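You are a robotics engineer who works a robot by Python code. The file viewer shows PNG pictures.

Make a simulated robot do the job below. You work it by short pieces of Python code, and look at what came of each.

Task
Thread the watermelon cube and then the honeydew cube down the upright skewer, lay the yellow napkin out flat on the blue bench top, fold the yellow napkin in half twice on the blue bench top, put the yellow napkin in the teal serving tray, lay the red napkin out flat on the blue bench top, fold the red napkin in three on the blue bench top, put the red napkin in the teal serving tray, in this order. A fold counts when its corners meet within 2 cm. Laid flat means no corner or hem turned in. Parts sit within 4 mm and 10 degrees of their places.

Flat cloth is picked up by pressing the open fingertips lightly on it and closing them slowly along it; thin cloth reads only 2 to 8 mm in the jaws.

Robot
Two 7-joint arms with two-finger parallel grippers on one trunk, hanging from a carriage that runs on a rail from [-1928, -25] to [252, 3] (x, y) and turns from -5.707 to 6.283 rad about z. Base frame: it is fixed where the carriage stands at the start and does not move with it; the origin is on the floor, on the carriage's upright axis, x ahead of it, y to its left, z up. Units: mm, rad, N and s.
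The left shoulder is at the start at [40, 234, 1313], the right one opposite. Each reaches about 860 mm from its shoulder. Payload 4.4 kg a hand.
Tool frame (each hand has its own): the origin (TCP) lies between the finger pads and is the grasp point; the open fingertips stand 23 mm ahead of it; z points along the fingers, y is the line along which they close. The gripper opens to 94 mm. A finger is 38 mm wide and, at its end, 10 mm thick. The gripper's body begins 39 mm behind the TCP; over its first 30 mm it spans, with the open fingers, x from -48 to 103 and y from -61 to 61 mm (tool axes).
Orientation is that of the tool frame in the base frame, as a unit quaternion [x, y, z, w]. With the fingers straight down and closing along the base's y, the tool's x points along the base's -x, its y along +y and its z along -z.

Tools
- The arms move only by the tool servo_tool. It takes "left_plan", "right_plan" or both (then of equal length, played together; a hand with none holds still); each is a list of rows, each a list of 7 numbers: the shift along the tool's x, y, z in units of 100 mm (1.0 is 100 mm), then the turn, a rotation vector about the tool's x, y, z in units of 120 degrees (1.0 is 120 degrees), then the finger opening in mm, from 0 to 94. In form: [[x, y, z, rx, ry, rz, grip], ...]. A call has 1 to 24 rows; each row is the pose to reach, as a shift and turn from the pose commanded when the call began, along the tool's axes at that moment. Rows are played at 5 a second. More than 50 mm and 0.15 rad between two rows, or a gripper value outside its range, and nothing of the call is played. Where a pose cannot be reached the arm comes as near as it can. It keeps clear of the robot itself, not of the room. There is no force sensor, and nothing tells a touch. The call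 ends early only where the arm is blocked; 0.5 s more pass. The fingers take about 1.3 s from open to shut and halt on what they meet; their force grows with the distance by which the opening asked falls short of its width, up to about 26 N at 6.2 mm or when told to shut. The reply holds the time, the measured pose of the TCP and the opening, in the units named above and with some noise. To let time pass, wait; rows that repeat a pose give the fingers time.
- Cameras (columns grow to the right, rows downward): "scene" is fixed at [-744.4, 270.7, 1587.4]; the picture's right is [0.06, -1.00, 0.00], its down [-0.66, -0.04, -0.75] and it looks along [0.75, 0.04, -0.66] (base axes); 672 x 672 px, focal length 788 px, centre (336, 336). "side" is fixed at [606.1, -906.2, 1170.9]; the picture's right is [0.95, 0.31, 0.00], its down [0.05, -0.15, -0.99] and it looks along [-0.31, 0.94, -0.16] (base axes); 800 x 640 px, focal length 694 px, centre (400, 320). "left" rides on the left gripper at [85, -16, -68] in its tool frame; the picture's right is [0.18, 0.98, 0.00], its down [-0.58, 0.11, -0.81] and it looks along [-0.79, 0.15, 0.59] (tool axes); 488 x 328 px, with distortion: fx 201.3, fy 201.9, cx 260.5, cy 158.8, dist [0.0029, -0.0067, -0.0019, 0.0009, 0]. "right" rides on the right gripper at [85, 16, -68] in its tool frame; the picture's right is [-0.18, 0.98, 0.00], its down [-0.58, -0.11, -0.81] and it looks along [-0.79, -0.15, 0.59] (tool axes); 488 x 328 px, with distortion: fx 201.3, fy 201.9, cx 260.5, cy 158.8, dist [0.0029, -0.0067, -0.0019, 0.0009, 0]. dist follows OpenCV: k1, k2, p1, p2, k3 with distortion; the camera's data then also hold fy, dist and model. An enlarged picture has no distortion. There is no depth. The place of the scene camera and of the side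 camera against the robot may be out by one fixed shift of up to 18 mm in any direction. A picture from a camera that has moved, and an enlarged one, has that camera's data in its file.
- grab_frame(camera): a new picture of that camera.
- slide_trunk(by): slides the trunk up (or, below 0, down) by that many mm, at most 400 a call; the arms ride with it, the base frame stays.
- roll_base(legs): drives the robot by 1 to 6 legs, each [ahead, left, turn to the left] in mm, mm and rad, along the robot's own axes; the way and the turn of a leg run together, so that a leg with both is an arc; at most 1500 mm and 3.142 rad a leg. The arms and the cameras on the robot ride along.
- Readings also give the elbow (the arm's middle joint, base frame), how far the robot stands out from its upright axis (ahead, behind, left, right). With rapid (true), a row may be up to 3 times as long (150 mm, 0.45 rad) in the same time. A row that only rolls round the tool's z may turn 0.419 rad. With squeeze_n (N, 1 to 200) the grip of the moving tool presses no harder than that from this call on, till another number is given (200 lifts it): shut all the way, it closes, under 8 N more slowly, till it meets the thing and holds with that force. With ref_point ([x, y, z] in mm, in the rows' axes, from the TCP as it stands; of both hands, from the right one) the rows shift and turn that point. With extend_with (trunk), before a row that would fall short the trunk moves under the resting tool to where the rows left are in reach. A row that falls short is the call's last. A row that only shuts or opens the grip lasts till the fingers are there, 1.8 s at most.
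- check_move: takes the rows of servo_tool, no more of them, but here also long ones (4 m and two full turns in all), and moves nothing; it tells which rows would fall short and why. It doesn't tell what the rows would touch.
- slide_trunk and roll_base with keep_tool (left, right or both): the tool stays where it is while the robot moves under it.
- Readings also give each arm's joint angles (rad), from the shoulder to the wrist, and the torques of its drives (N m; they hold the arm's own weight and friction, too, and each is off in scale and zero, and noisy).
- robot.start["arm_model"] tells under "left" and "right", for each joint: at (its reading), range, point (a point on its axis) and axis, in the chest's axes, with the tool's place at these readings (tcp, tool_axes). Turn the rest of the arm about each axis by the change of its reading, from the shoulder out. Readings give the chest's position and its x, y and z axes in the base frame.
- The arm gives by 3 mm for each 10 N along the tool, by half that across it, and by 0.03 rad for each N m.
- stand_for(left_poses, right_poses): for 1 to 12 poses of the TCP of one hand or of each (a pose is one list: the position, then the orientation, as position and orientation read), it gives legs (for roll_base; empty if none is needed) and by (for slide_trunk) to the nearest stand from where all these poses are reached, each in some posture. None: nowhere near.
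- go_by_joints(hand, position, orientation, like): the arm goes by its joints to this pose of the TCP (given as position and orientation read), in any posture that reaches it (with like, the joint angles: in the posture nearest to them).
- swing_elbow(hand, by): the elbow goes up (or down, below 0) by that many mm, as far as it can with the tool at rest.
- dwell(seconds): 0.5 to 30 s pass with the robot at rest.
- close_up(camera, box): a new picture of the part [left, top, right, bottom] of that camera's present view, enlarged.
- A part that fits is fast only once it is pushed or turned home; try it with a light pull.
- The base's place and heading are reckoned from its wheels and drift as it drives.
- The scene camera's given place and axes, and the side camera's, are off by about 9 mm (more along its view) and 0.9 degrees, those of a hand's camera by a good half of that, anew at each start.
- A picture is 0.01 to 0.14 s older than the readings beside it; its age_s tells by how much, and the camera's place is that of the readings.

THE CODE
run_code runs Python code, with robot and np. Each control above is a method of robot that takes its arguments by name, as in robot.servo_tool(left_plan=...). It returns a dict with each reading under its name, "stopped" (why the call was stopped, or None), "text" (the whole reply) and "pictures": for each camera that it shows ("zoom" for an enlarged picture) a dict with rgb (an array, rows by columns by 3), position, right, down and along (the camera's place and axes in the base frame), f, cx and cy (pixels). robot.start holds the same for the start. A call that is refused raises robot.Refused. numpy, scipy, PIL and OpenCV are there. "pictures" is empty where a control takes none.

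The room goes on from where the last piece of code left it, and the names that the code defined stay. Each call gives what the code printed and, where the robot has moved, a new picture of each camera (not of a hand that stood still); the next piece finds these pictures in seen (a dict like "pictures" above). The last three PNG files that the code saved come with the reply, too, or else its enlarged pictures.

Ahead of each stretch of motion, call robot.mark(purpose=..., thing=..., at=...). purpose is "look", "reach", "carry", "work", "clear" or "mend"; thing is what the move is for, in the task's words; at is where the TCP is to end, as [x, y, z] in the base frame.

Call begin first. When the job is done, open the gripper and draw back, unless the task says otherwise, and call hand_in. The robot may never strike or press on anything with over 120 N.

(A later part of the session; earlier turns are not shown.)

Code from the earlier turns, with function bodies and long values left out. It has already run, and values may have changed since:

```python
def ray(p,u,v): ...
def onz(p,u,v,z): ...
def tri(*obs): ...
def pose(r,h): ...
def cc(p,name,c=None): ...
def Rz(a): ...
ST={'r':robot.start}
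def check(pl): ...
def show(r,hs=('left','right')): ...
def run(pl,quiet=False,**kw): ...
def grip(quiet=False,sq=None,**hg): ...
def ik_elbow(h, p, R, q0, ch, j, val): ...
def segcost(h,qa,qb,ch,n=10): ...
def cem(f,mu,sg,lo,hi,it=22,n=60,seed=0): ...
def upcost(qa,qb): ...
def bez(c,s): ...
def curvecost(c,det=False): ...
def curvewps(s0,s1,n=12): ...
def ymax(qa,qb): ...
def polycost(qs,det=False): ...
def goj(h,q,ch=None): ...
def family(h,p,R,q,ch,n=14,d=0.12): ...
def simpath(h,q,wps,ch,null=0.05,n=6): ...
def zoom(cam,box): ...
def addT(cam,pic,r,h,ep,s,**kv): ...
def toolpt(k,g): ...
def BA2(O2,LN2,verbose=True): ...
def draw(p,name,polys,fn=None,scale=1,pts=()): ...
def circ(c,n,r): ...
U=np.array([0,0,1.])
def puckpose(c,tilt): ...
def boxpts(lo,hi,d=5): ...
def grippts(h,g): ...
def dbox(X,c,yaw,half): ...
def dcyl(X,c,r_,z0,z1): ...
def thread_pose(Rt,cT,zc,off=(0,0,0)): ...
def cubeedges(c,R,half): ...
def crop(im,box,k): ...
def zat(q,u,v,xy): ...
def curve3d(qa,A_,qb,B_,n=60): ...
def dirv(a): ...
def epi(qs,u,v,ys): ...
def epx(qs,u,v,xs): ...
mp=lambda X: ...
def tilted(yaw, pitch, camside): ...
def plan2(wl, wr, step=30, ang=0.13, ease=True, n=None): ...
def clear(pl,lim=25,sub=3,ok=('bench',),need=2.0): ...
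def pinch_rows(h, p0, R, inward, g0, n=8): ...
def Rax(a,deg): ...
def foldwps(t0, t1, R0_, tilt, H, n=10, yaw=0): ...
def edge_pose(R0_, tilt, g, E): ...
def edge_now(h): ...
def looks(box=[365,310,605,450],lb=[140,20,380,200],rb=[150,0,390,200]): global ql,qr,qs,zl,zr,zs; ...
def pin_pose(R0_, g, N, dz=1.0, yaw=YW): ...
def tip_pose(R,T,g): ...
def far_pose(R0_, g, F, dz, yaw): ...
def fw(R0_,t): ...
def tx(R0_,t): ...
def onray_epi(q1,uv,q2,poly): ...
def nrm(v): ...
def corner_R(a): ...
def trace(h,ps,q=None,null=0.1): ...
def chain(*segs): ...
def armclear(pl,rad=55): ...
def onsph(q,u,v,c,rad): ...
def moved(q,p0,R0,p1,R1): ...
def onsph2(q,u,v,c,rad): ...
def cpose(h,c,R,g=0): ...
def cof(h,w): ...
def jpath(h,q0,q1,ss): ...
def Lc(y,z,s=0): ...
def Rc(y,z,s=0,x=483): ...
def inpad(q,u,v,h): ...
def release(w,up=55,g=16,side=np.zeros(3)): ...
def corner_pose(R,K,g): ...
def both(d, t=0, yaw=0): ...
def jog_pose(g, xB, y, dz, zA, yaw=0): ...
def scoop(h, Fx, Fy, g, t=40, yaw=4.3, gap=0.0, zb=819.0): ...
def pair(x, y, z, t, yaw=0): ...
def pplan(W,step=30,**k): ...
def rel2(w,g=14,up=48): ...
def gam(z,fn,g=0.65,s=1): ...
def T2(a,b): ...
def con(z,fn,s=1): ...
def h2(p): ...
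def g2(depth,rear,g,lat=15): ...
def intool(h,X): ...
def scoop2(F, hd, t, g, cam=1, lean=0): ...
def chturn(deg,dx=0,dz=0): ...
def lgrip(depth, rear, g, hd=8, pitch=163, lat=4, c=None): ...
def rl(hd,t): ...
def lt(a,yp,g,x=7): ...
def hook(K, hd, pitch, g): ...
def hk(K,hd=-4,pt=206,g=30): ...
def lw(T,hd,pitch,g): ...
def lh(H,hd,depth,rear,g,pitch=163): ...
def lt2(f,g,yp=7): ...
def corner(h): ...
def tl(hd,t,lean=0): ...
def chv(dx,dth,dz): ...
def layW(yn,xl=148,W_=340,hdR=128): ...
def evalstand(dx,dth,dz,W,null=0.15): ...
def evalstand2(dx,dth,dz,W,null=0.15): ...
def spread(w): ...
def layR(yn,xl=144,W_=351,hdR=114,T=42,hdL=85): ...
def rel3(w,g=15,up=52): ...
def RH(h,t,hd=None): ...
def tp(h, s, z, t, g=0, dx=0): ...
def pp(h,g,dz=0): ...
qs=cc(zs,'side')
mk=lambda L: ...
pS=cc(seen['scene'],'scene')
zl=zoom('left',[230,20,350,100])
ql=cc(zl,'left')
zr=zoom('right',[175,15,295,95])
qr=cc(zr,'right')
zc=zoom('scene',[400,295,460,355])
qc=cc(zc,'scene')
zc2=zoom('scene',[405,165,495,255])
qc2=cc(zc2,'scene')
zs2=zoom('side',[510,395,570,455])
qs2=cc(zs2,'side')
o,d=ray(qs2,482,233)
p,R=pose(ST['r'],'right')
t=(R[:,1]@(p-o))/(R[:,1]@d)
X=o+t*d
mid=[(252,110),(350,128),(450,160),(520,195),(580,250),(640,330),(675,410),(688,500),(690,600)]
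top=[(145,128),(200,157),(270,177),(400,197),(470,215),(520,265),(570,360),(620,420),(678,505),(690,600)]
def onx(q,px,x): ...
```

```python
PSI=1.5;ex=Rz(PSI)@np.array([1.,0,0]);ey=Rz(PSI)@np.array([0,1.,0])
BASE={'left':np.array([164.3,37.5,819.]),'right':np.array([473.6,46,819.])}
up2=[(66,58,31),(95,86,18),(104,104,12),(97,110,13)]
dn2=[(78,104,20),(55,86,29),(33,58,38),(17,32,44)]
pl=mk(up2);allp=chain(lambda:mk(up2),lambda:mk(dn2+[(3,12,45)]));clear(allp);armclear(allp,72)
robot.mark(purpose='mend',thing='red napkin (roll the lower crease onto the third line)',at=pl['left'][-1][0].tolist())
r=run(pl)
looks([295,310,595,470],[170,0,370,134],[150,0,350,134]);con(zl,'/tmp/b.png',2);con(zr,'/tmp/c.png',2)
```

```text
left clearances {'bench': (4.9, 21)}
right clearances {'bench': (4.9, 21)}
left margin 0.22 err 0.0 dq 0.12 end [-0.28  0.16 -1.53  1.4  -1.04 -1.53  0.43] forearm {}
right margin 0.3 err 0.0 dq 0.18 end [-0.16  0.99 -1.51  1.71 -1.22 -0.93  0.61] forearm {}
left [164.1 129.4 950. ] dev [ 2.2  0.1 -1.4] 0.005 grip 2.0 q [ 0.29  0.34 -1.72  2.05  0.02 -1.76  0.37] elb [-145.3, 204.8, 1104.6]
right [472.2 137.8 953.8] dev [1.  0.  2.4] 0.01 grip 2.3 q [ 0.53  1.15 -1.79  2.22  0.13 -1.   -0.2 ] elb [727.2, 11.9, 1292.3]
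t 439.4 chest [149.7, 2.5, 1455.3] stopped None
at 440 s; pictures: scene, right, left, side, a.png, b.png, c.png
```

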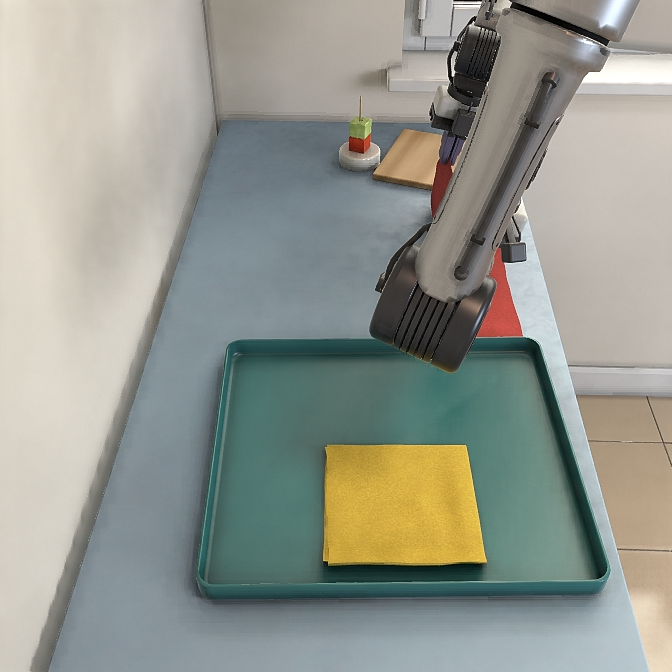

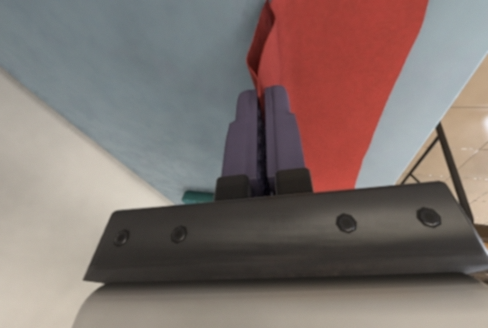

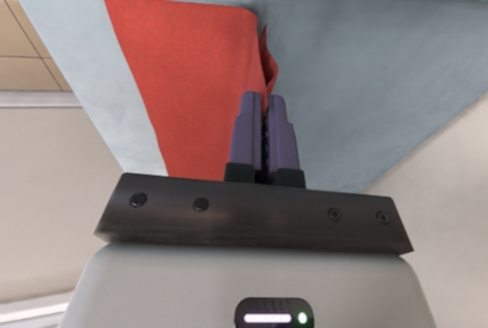

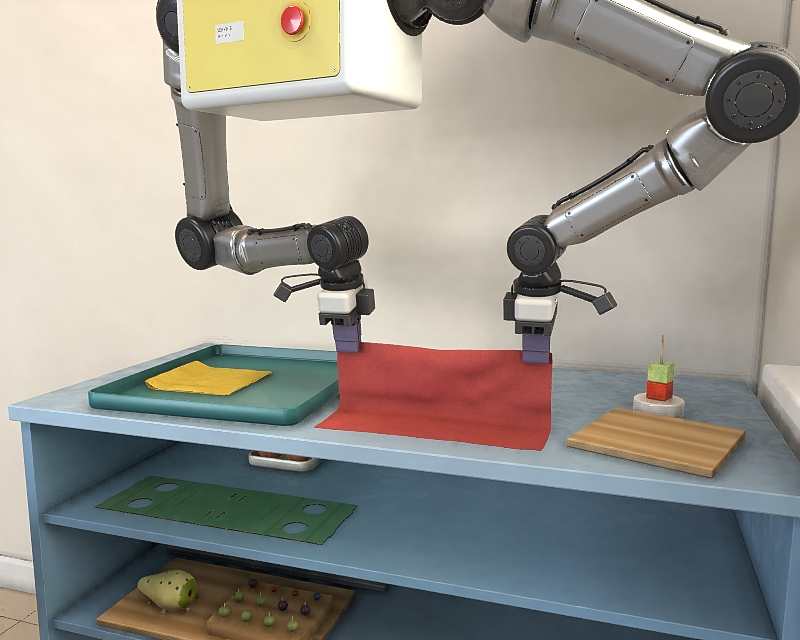

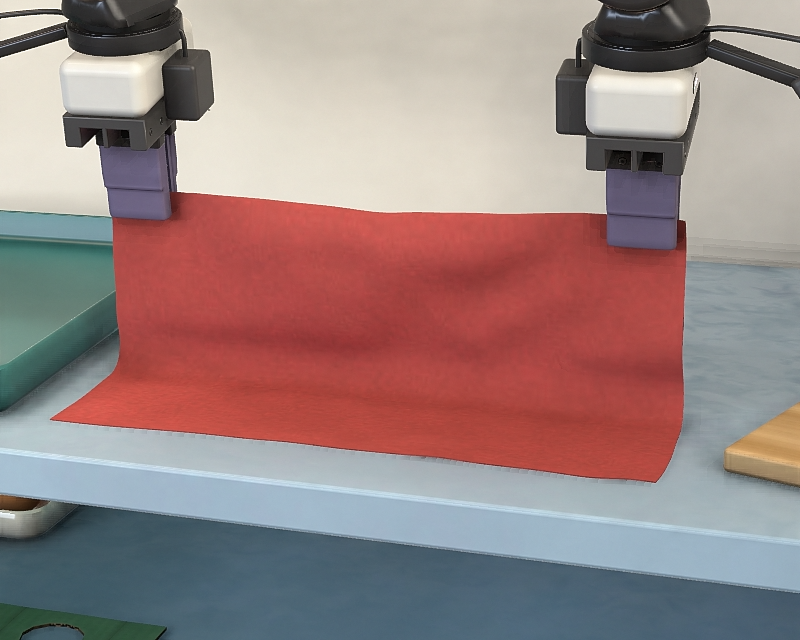

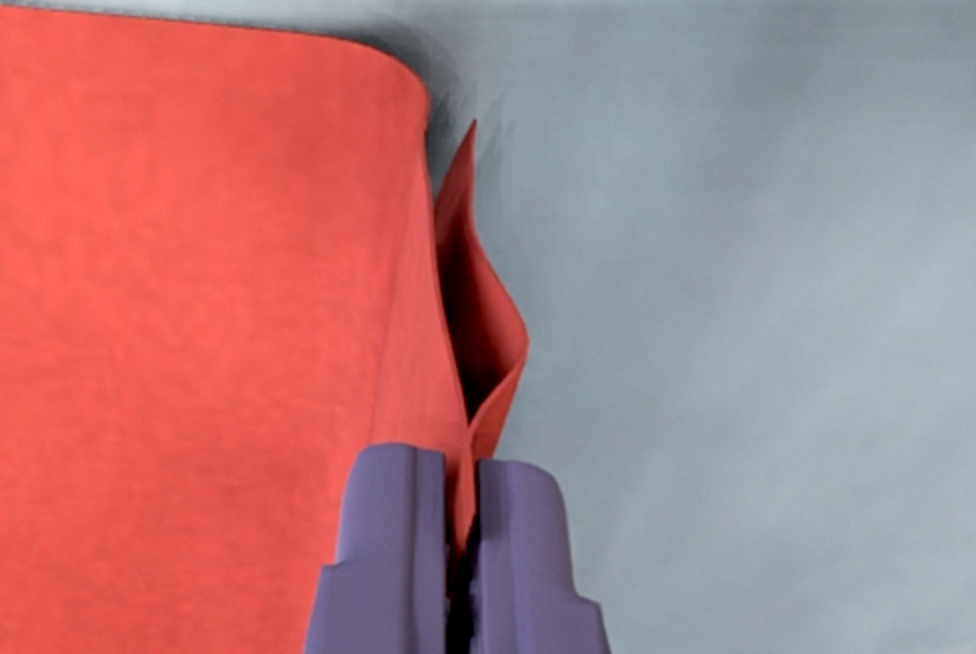

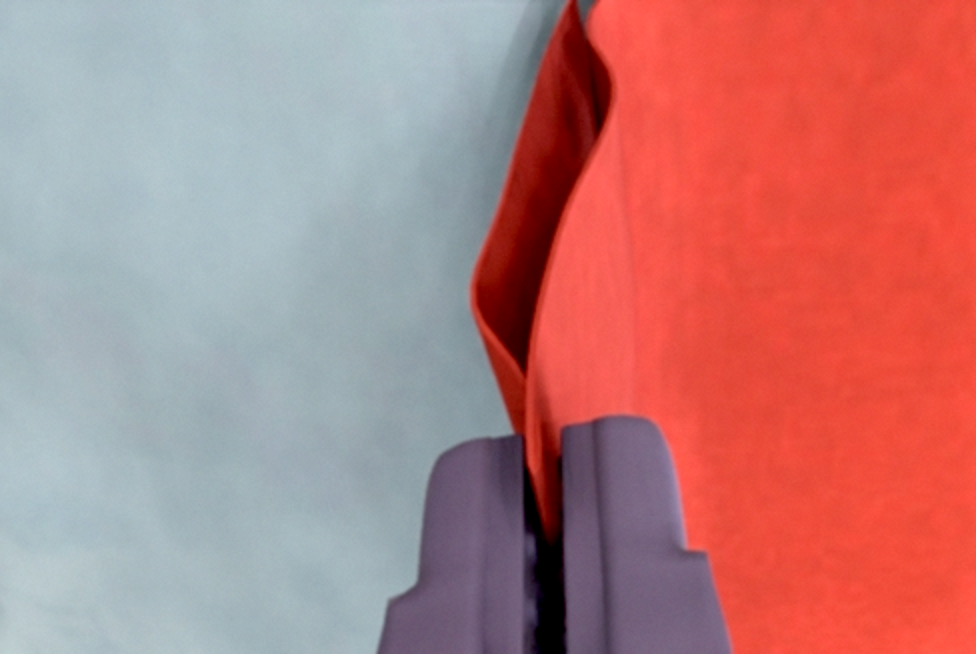

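```python
pL=cc(seen['left'],'left');pR=cc(seen['right'],'right');pS=cc(seen['scene'],'scene')
print('near',onz(qs,50,419,820.3),onz(qs,656,482,820.3),[onz(pL,*p,820.5) for p in[(105,0),(135,80)]],[onz(pR,*p,820.5) for p in[(428,0),(400,70)]])
C_=[(0,5),(250,25),(340,38),(390,55),(415,75),(428,98),(427,130),(430,180),(436,250),(445,330),(462,400),(470,430)]
for x in(140,142.5):
    P=np.array([onx(ql,h2(c),x) for c in C_]);print(P[:,1:].round(1).tolist())
print('far corner L',onx(ql,h2((475,120)),144),onx(ql,h2((475,120)),148))
print(tp('left',97,110,13)[0]+23*RH('left',13)[:,2])
```

```text
near [143.2  35.  820.3] [494.9  45.  820.3] [array([146.8,  38. , 820.5]), array([211.6,  41.2, 820.5])] [array([478.6,  45.6, 820.5]), array([424.8,  45.2, 820.5])]
[[82.4, 824.6], [121.1, 816.7], [136.7, 816.0], [144.9, 820.2], [147.9, 827.4], [148.2, 836.3], [145.2, 848.8], [141.9, 866.0], [138.1, 886.5], [134.8, 906.1], [133.5, 920.6], [133.0, 926.2]]
[[81.9, 817.1], [122.2, 808.8], [138.3, 808.2], [146.8, 812.5], [149.9, 820.0], [150.3, 829.2], [147.2, 842.2], [143.7, 860.1], [139.8, 881.4], [136.4, 901.8], [135.0, 916.8], [134.5, 922.6]]
far corner L [144.  158.7 831.5] [148.  162.4 820.6]
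[161.8 134.5 929. ]
at 440 s; pictures: none, as the robot has not moved
```

```python
BASE={'left':np.array([164.0,36.5,819.]),'right':np.array([473.4,45,819.])}
pl=mk([(76,101,20),(52,83,29),(30,55,38),(13,29,44)]);clear(pl)
robot.mark(purpose='work',thing='fold the red napkin in three',at=tp('left',0,12,45)[0].tolist())
r=run(pl)
looks([290,340,590,480],[150,10,350,144],[180,10,380,144]);con(zl,'/tmp/b.png',2);con(zr,'/tmp/c.png',2)
```

```text
left clearances {'bench': (22.1, 10)}
right clearances {'bench': (22.1, 10)}
left [166.   31.  866.3] dev [ 1.9 -2.5  1.8] 0.004 grip 2.0 q [ 0.06  0.11 -1.99  1.49 -0.6  -1.84  0.63] elb [-86.2, 103.2, 1078.6]
right [473.8  41.4 866.4] dev [ 0.3 -0.6  1.9] 0.006 grip 2.3 q [ 0.06  1.02 -1.78  1.8  -1.1  -1.03  0.6 ] elb [686.4, -61.2, 1236.3]
t 441.9 chest [149.6, 2.5, 1455.6] stopped None
at 442 s; pictures: scene, right, left, side, a.png, b.png, c.png
```

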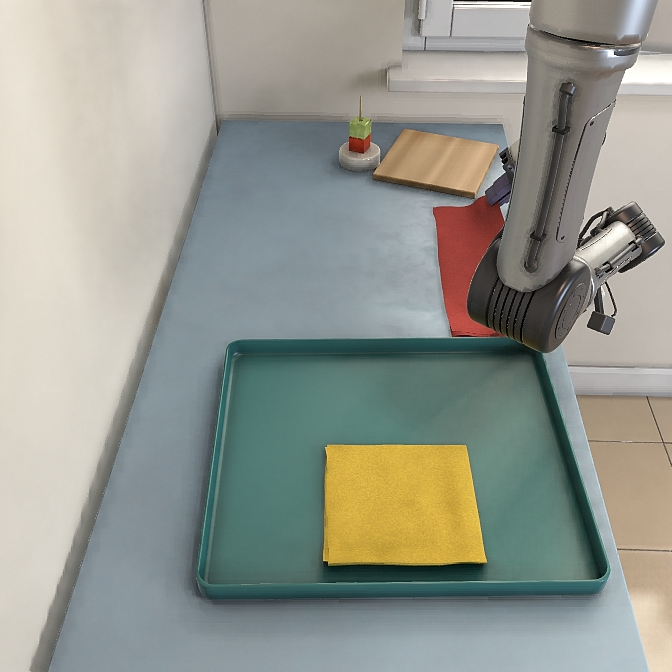

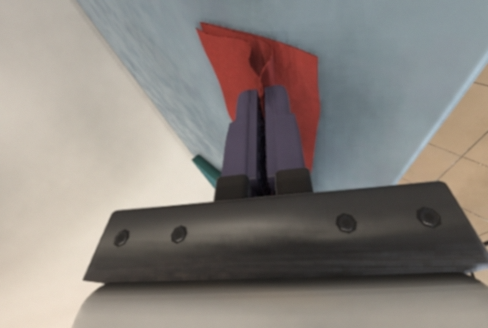

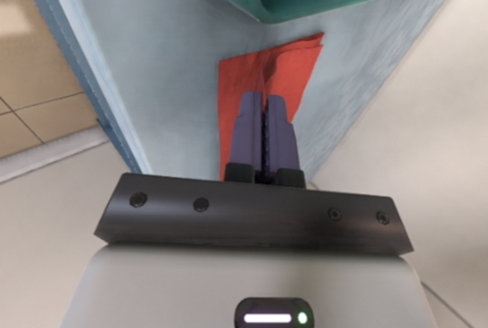

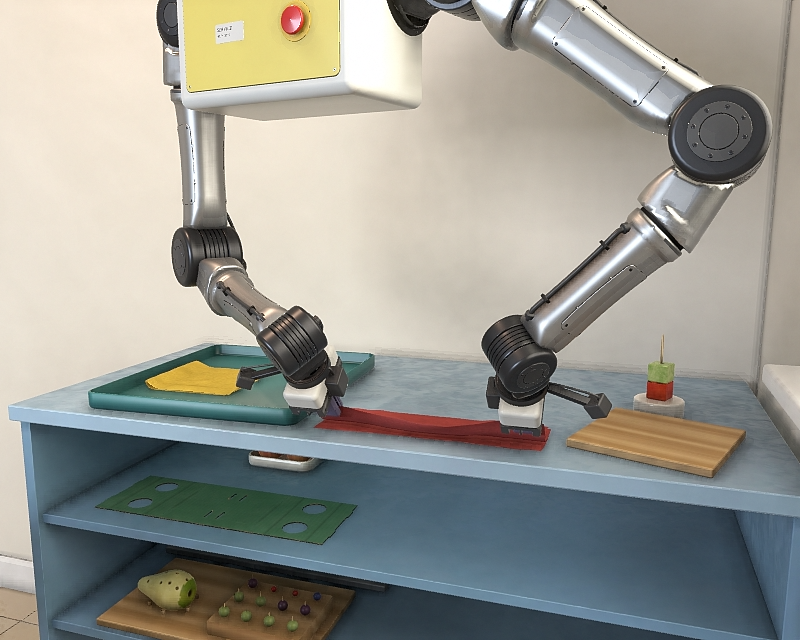

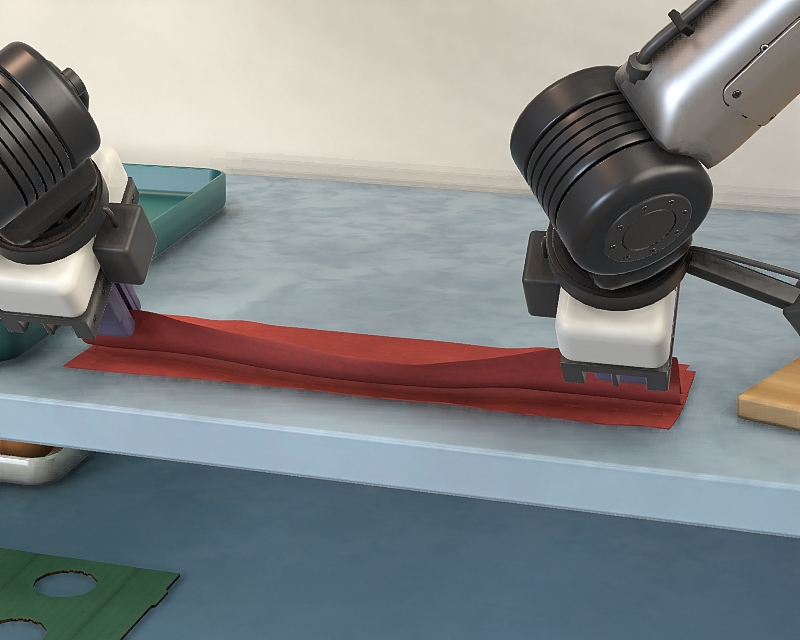

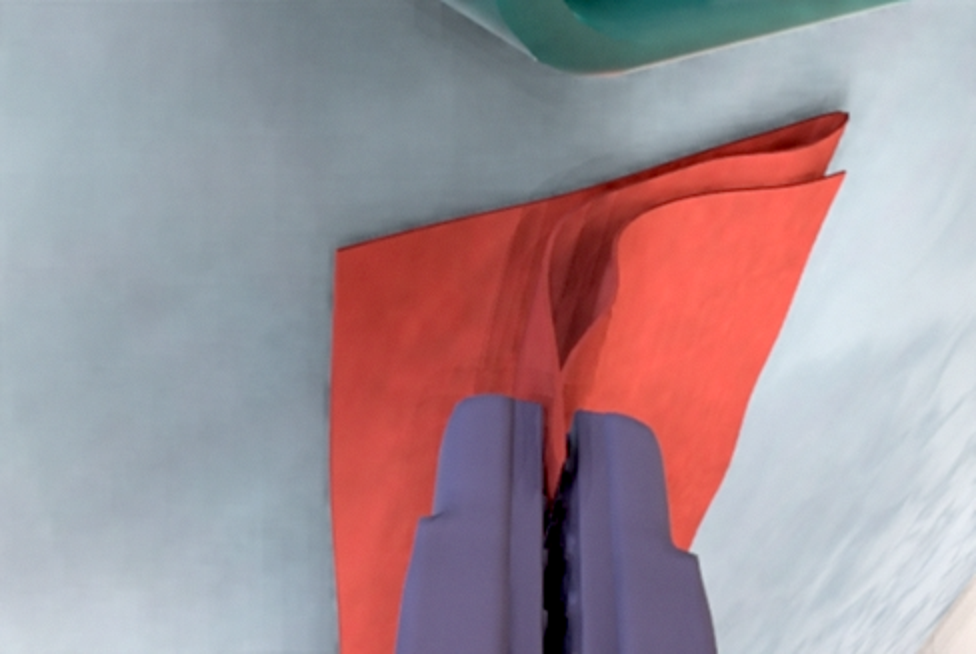

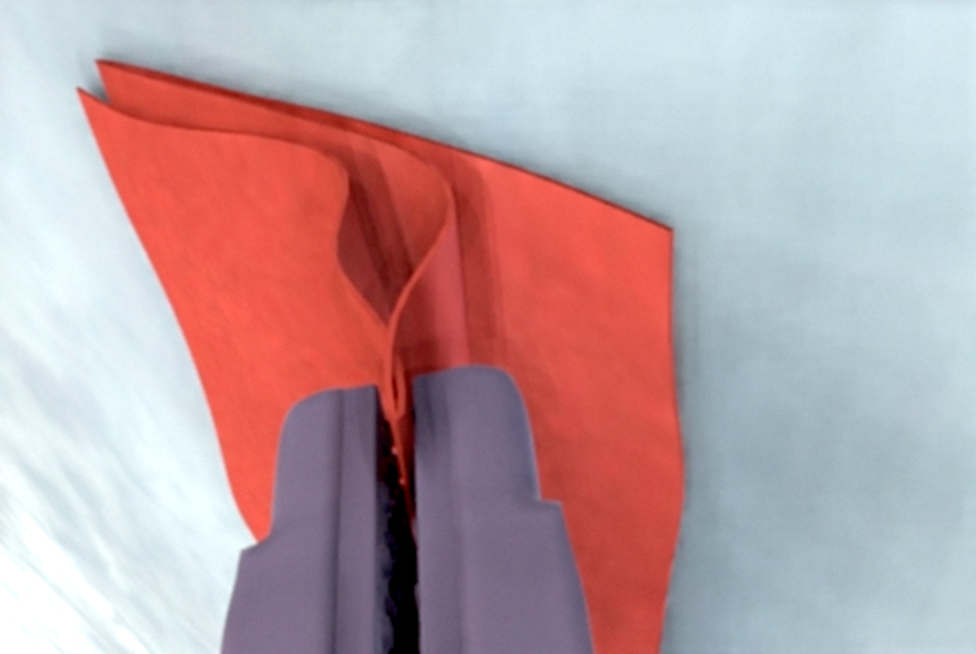

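```python
pS=cc(seen['scene'],'scene')
print('NL',tri((ql,*h2((337,250))),(qs,64,365)),onz(ql,*h2((337,250)),820),'NR',tri((qr,*h2((673,229))),(qs,668,430)),onz(qr,*h2((673,229)),820))
zc=zoom('scene',[425,295,485,355]);qc=cc(zc,'scene');con(zc,'/tmp/a.png')
zc2=zoom('scene',[420,165,510,255]);qc2=cc(zc2,'scene');con(zc2,'/tmp/b.png')
zs2=zoom('side',[510,400,570,460]);qs2=cc(zs2,'side');con(zs2,'/tmp/c.png')
```

```text
NL (array([141.9,  36.9, 819.1]), array([1.2, 1.2])) [140.1  34.9 820. ] NR (array([493.1,  48. , 819.1]), array([1.1, 1.1])) [492.4  48.  820. ]
at 442 s; pictures: a.png, b.png, c.png
```

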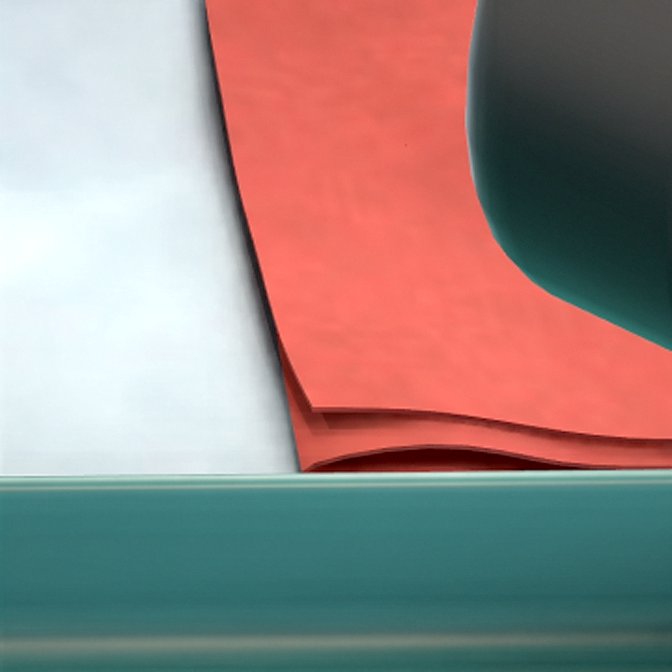

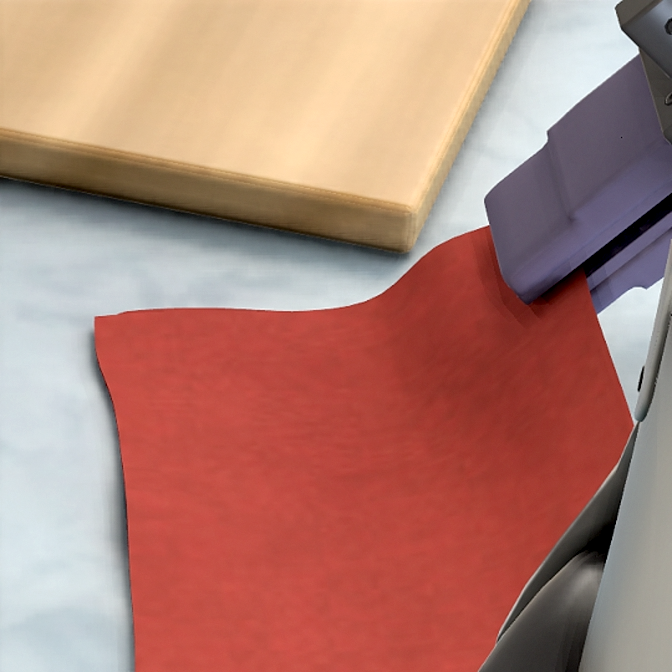

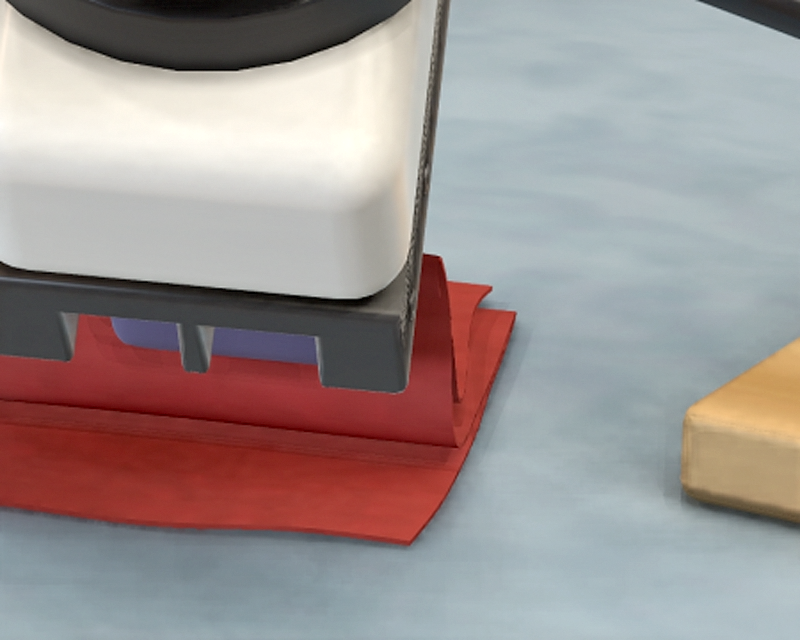

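```python
print('L crease',tri((qc,301,471),(ql,*h2((847,115)))),'L far',tri((qc,312,409),(ql,*h2((845,172)))))
print('R crease',tri((qs2,516,311),(qr,*h2((96,60)))),'R far',tri((qs2,492,287),(qr,*h2((78,89))),(qc2,95,317)))
print('R near',tri((qs2,408,545),(qr,*h2((673,229)))))
X=tri((qs2,440,256),(qr,*h2((400,420))));print('ridge R',X,intool('right',X[0]))
o,d=ray(qs2,440,256);p,R=pose(ST['r'],'right');t=(R[:,1]@(p-o))/(R[:,1]@d);X=o+t*d;print('ridge R',X,intool('right',X))
p,R=pose(ST['r'],'left');o,d=ray(ql,*h2((553,497)))
for xx in(19,22):
    t=(xx-R[:,0]@(o-p))/(R[:,0]@d);print(xx,intool('left',o+t*d))
```

```text
L crease (array([138.7, 141.7, 820.8]), array([0.3, 0.3])) L far (array([145.9, 140.3, 825.3]), array([0.3, 0.3]))
R crease (array([495.8, 147.9, 821.6]), array([1.2, 1.2])) R far (array([491.3, 154.6, 822.8]), array([1.3, 1.3, 0.1]))
R near (array([493.4,  47.7, 819.5]), array([1.1, 1.1]))
ridge R (array([496.5,  48.3, 860. ]), array([1., 1.])) [22.9 -0.  14.1]
ridge R [496.8  49.5 858.7] [23.2 -0.  12.4]
19 [19.  -2.5 15.4]
22 [22.  -3.2 19. ]
at 442 s; pictures: none, as the robot has not moved
```

```python
wl=[tp('left',6,19,45,dx=-0.8),tp('left',1.5,10,46,dx=-1.5)];wr=[tp('right',3,19,45,dx=-0.3),tp('right',-5,10,46,dx=-0.8)]
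pl=plan2(wl,wr,step=9);clear(pl)
r=run(pl)
looks([290,340,590,480],[170,10,370,144],[160,10,360,144]);con(zl,'/tmp/b.png',2);con(zr,'/tmp/c.png',2)
```

```text
left clearances {'bench': (2.8, 5)}
right clearances {'bench': (2.8, 5)}
left [165.9  20.2 846.8] dev [ 3.  -1.2  1.8] 0.007 grip 2.0 q [ 0.03  0.09 -2.    1.38 -0.63 -1.8   0.68] elb [-72.6, 85.4, 1078.7]
right [474.6  23.6 846.5] dev [1.4 0.2 1.5] 0.009 grip 2.3 q [ 0.02  0.98 -1.78  1.7  -1.2  -1.06  0.69] elb [674.0, -68.7, 1219.4]
t 443.4 chest [149.7, 2.7, 1455.6] stopped None
at 443 s; pictures: scene, right, left, side, a.png, b.png, c.png
```

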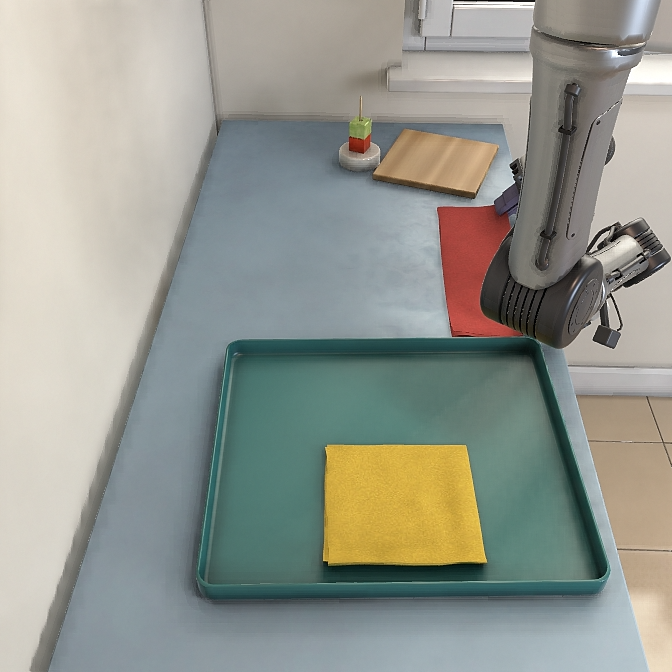

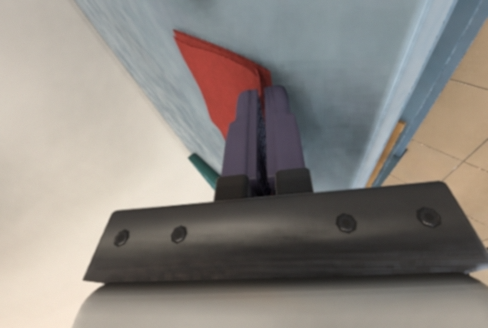

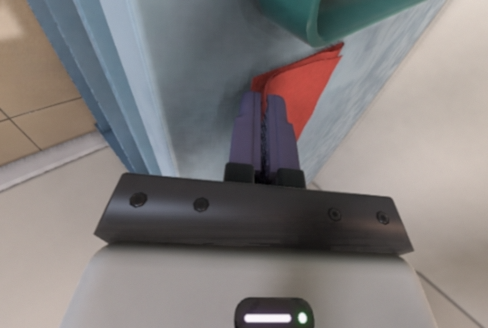

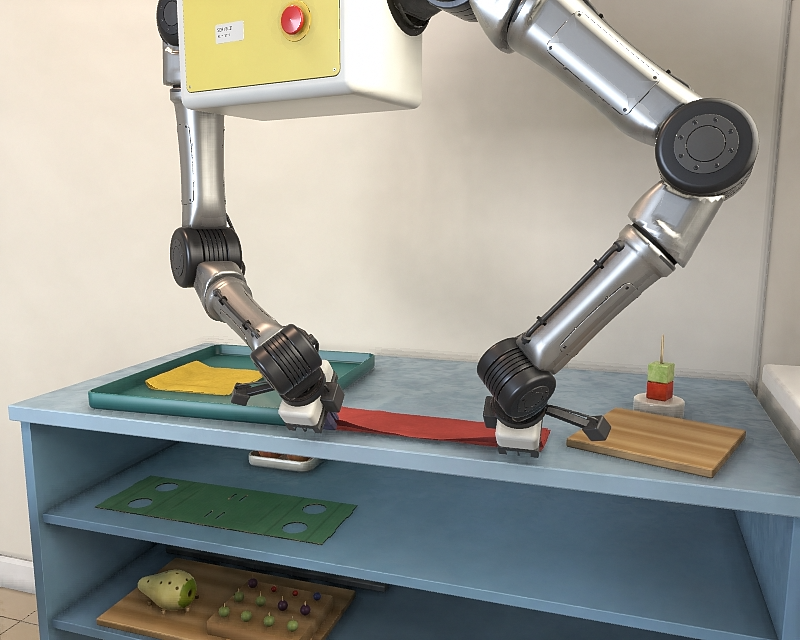

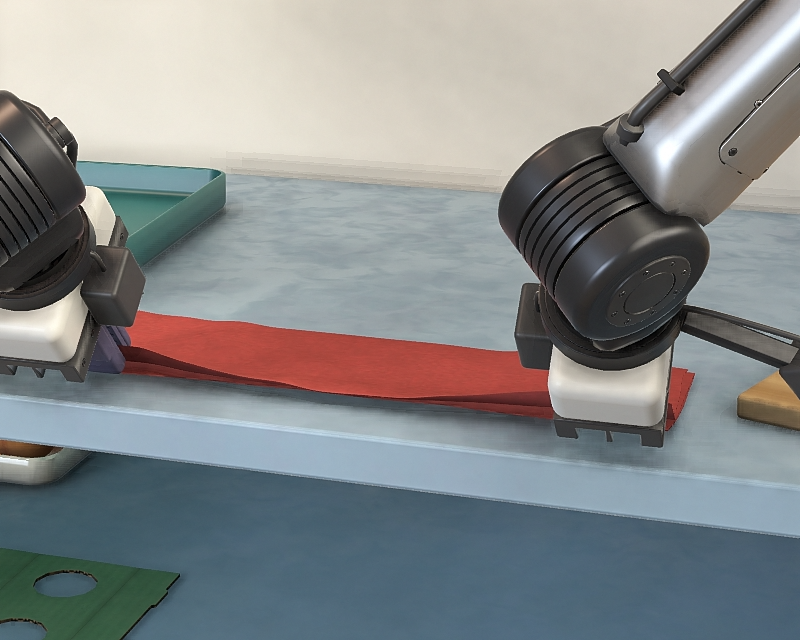

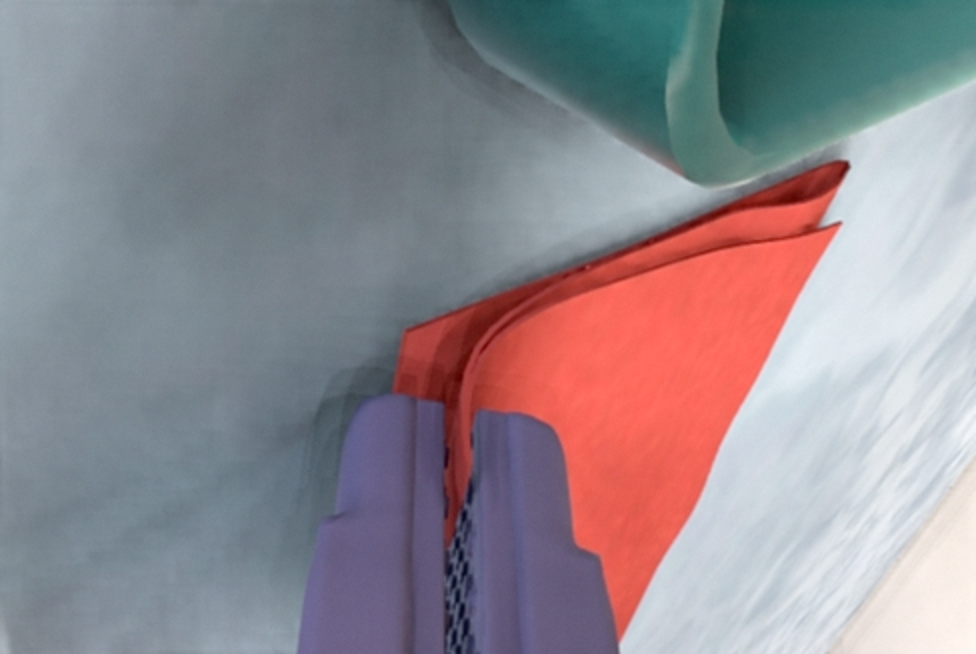

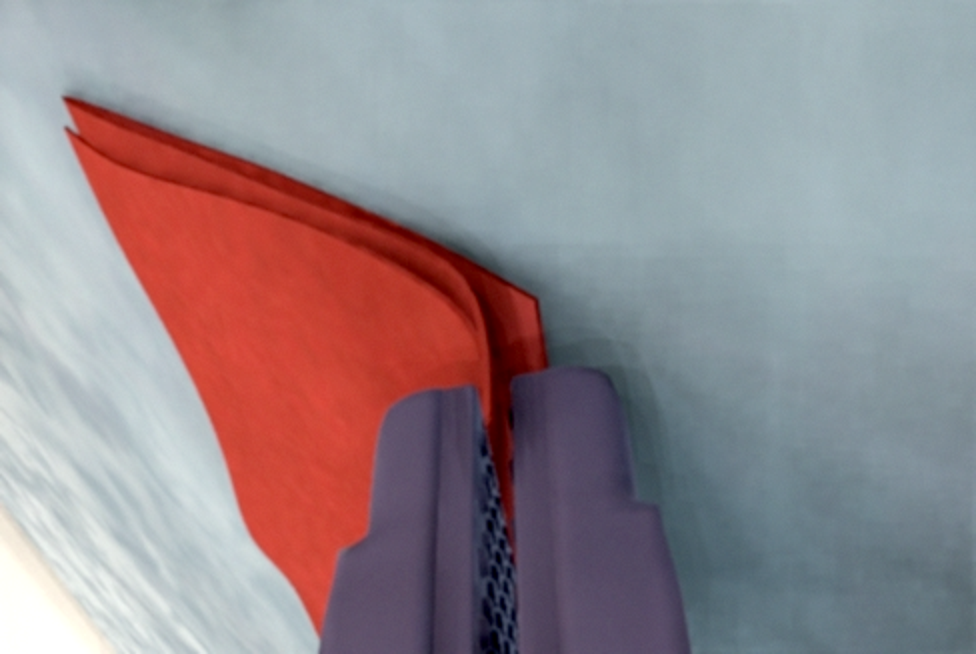

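```python
print('NL',onz(ql,*h2((405,330)),820),'crease',onz(ql,*h2((848,163)),821),'far',onz(ql,*h2((842,222)),825))
print('NR',onz(qr,*h2((538,299)),820),'crease',onz(qr,*h2((63,97)),821.5),'far',onz(qr,*h2((64,127)),823))
def rel4(w,g=13,up=44):
    p,R,_=w;z=R[:,2];e=R[:,1]*np.sign(R[2,1])
    return [(p+e*1.5,R,8),(p+e*3.5,R,g),(p-8*z+e*2,R,g+3),(p-21*z,R,g+6),(p-34*z+U*1,R,g+8),(p-up*z+U*6,R,g+8)]
pl={'left':rel4(wl[-1]),'right':rel4(wr[-1])};clear(pl);armclear(pl,72)
robot.mark(purpose='clear',thing='red napkin',at=pl['left'][-1][0].tolist())
r=run(pl)
looks([290,350,590,480],[170,10,370,144],[160,10,360,144]);con(zl,'/tmp/b.png',2);con(zr,'/tmp/c.png',2)
```

```text
NL [138.6  33.6 820. ] crease [137.6 138.7 821. ] far [145.6 138.2 825. ]
NR [490.5  47.  820. ] crease [493.2 149.5 821.5] far [489.1 151.1 823. ]
left clearances {'bench': (0.6, 2)}
right clearances {'bench': (0.6, 2)}
left margin 0.23 err 0.0 dq 0.06 end [-0.21  0.15 -1.76  1.47 -0.94 -1.75  0.48] forearm {}
right margin 0.71 err 0.0 dq 0.04 end [-0.12  1.05 -1.7   1.8  -1.26 -1.09  0.65] forearm {}
left [164.2 -10.9 882.5] dev [ 0.5 -0.7  1. ] 0.007 grip 20.7 q [-0.14  0.13 -1.84  1.48 -0.86 -1.81  0.52] elb [-103.3, 31.9, 1086.3]
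right [471.8  -8.6 884.4] dev [-2.2 -0.4  2.9] 0.009 grip 21.0 q [-0.03  1.05 -1.81  1.82 -1.23 -1.13  0.66] elb [693.3, -82.1, 1240.9]
t 445.6 chest [149.7, 2.6, 1455.3] stopped None
at 446 s; pictures: scene, right, left, side, a.png, b.png, c.png
```

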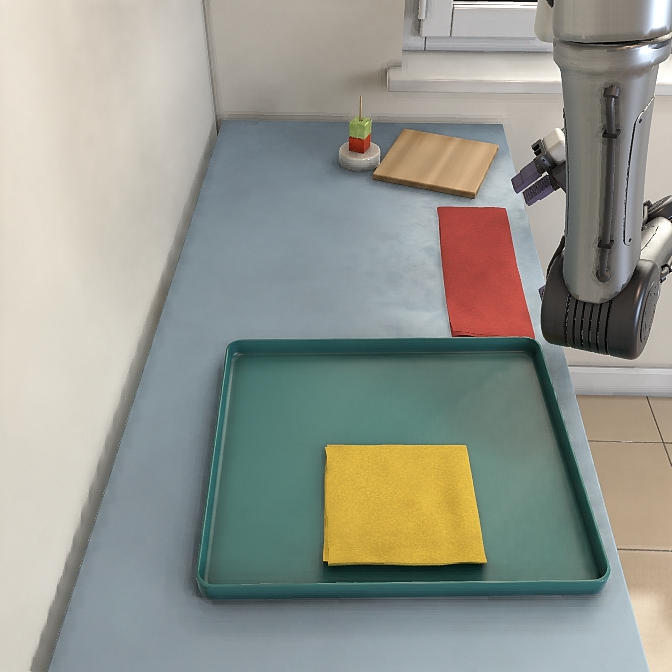

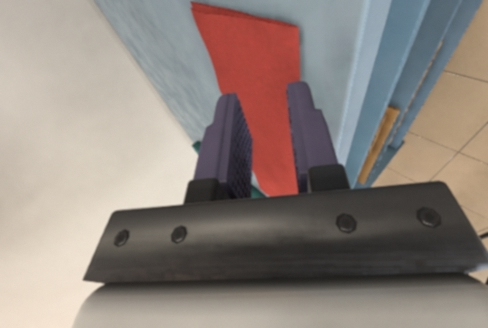

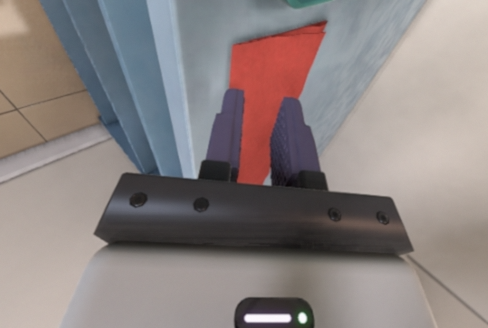

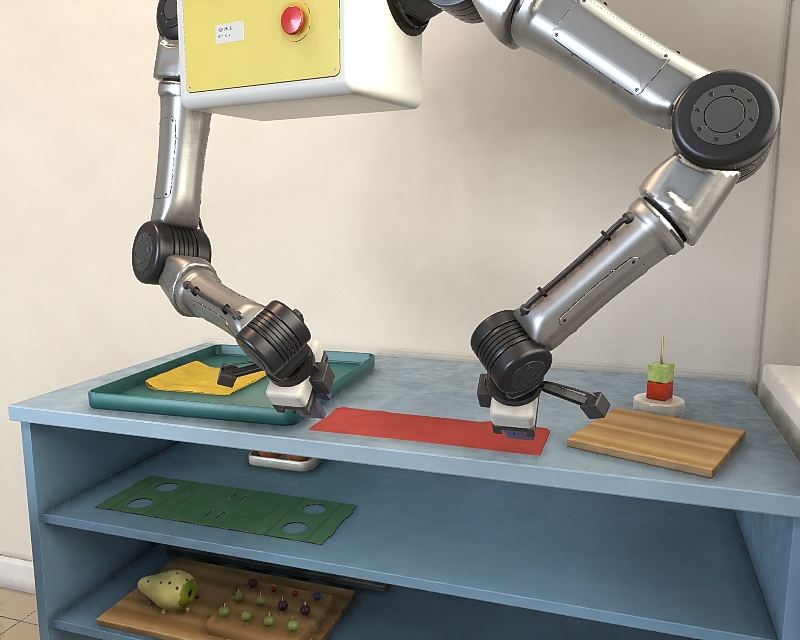

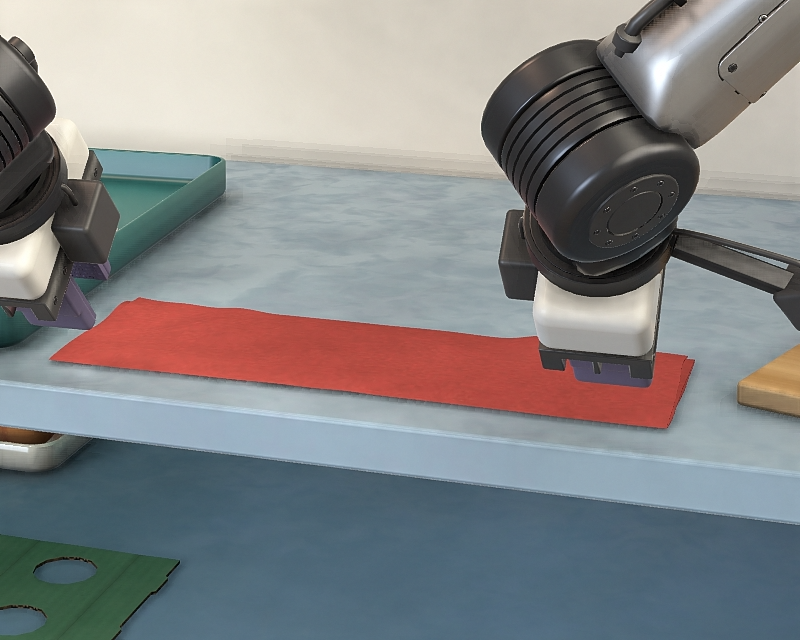

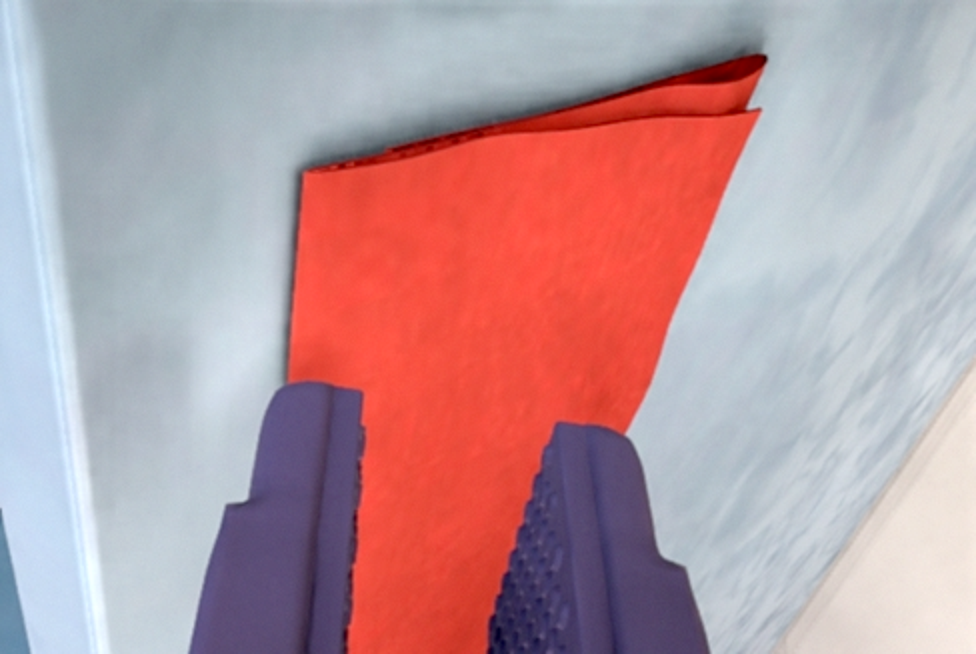

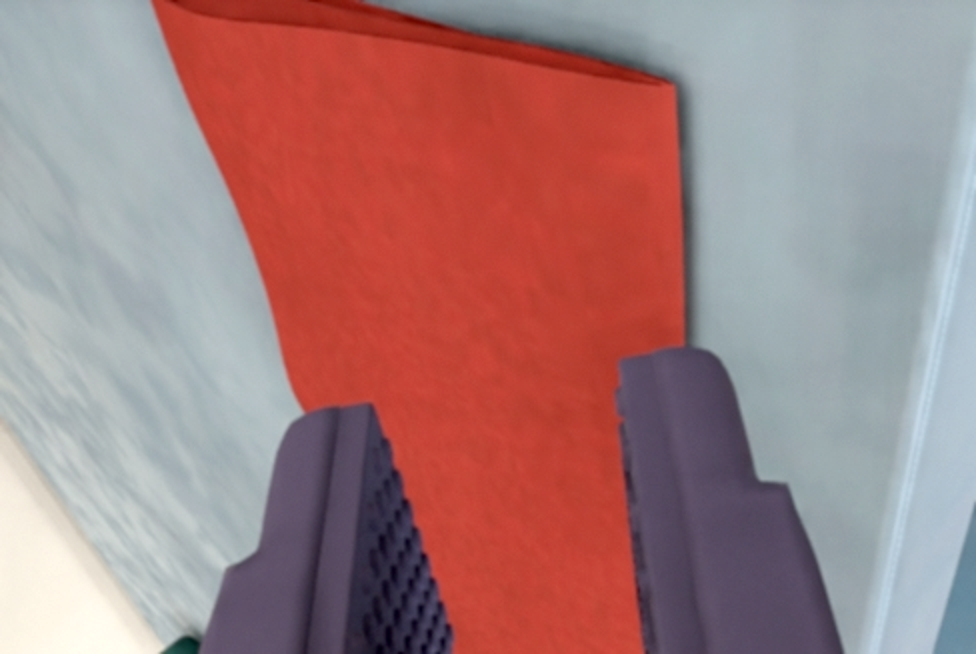

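```python
zc=zoom('scene',[440,270,545,375]);qc=cc(zc,'scene');con(zc,'/tmp/a.png')
zc2=zoom('scene',[430,165,520,255]);qc2=cc(zc2,'scene');con(zc2,'/tmp/b.png')
zr=zoom('right',[180,0,310,87]);qr=cc(zr,'right');con(zr,'/tmp/c.png',2)
```

```text
at 446 s; pictures: a.png, b.png, c.png
```

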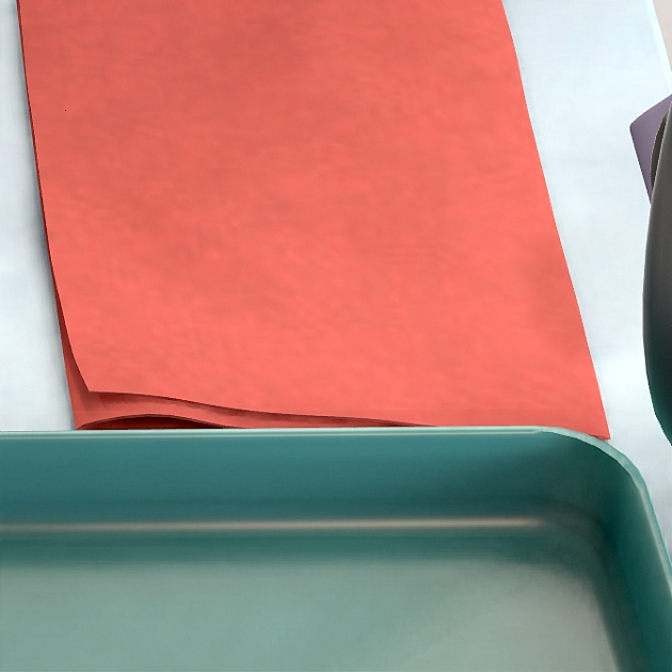

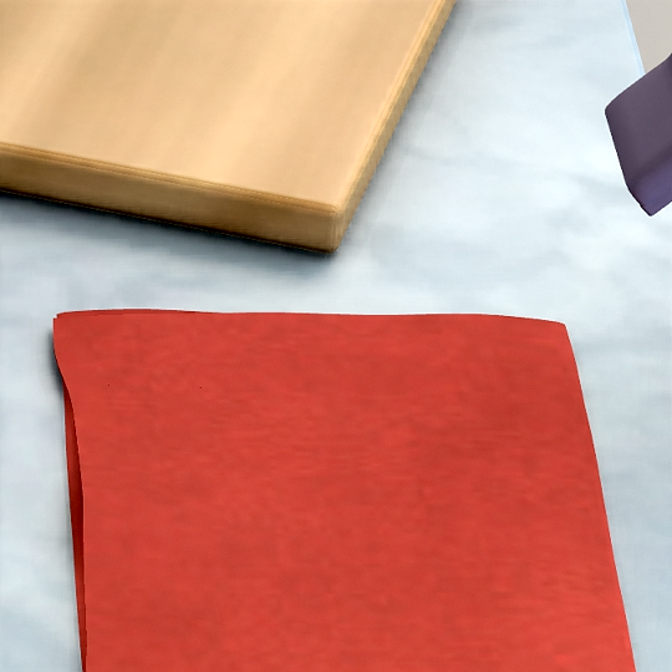

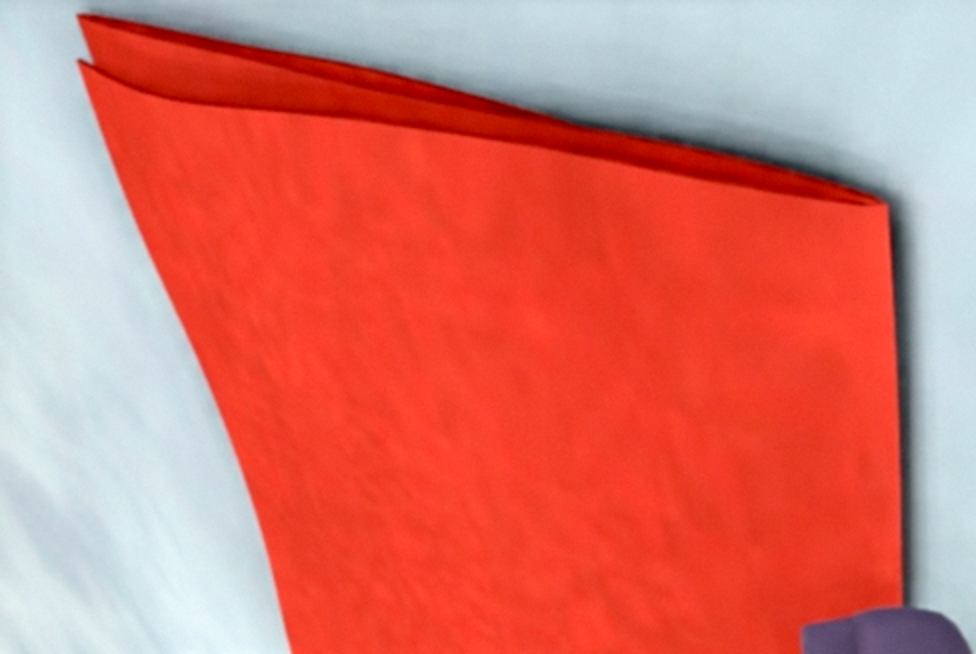

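```python
print('ridge L',tri((qc,609,438),(ql,*h2((303,171))),(qs,50,358)))
print('ridge R',tri((qc2,565,323),(qr,*h2((888,204))),(qs,668,428)))
print('far L',tri((qc,90,391),(ql,*h2((762,108))),(qs,137,298)),'crease L',tri((qc,76,431),(ql,*h2((766,58)))))
print('far R',tri((qc2,54,319),(qr,*h2((78,60))),(qs,688,356)),'crease R',tri((qc2,57,314),(qr,*h2((78,15))),(qs,695,360)))
print('edge L',[onz(ql,*h2(p),819) for p in[(20,60),(55,300),(95,620)]],[onz(ql,*h2(p),819) for p in[(45,60),(75,300)]])
pR=cc(seen['right'],'right');print('edge R',[onz(pR,*p,819) for p in[(368,0),(355,80),(340,165)]])
print('edge side',[onz(qs,*p,819) for p in[(100,388),(400,420),(700,457)]])
gam(seen['right'],'/tmp/a.png',0.8,2)
```

```text
ridge L (array([141. ,  20.2, 820.5]), array([0.7, 1.7, 1. ]))
ridge R (array([496.1,  23.8, 822. ]), array([0.4, 1.5, 1.4]))
far L (array([145.7, 138.3, 825.5]), array([1.1, 0.6, 0.5])) crease L (array([138.6, 141.7, 820.3]), array([0.3, 0.3]))
far R (array([491.6, 146.7, 822.6]), array([0.3, 1.3, 1.2])) crease R (array([495.8, 145.5, 821.1]), array([0.1, 1.3, 1.3]))
edge L [array([122.8, -19.2, 819. ]), array([148.6, -18.4, 819. ]), array([205.5, -17.8, 819. ])] [array([123. , -16.5, 819. ]), array([149.3, -15.8, 819. ])]
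edge R [array([510.1, -10.9, 819. ]), array([471.6, -13.4, 819. ]), array([384.9, -18. , 819. ])]
edge side [array([188.5, -12.1, 819. ]), array([360.2,  -6. , 819. ]), array([517.1,  -7.5, 819. ])]
at 446 s; pictures: a.png
```

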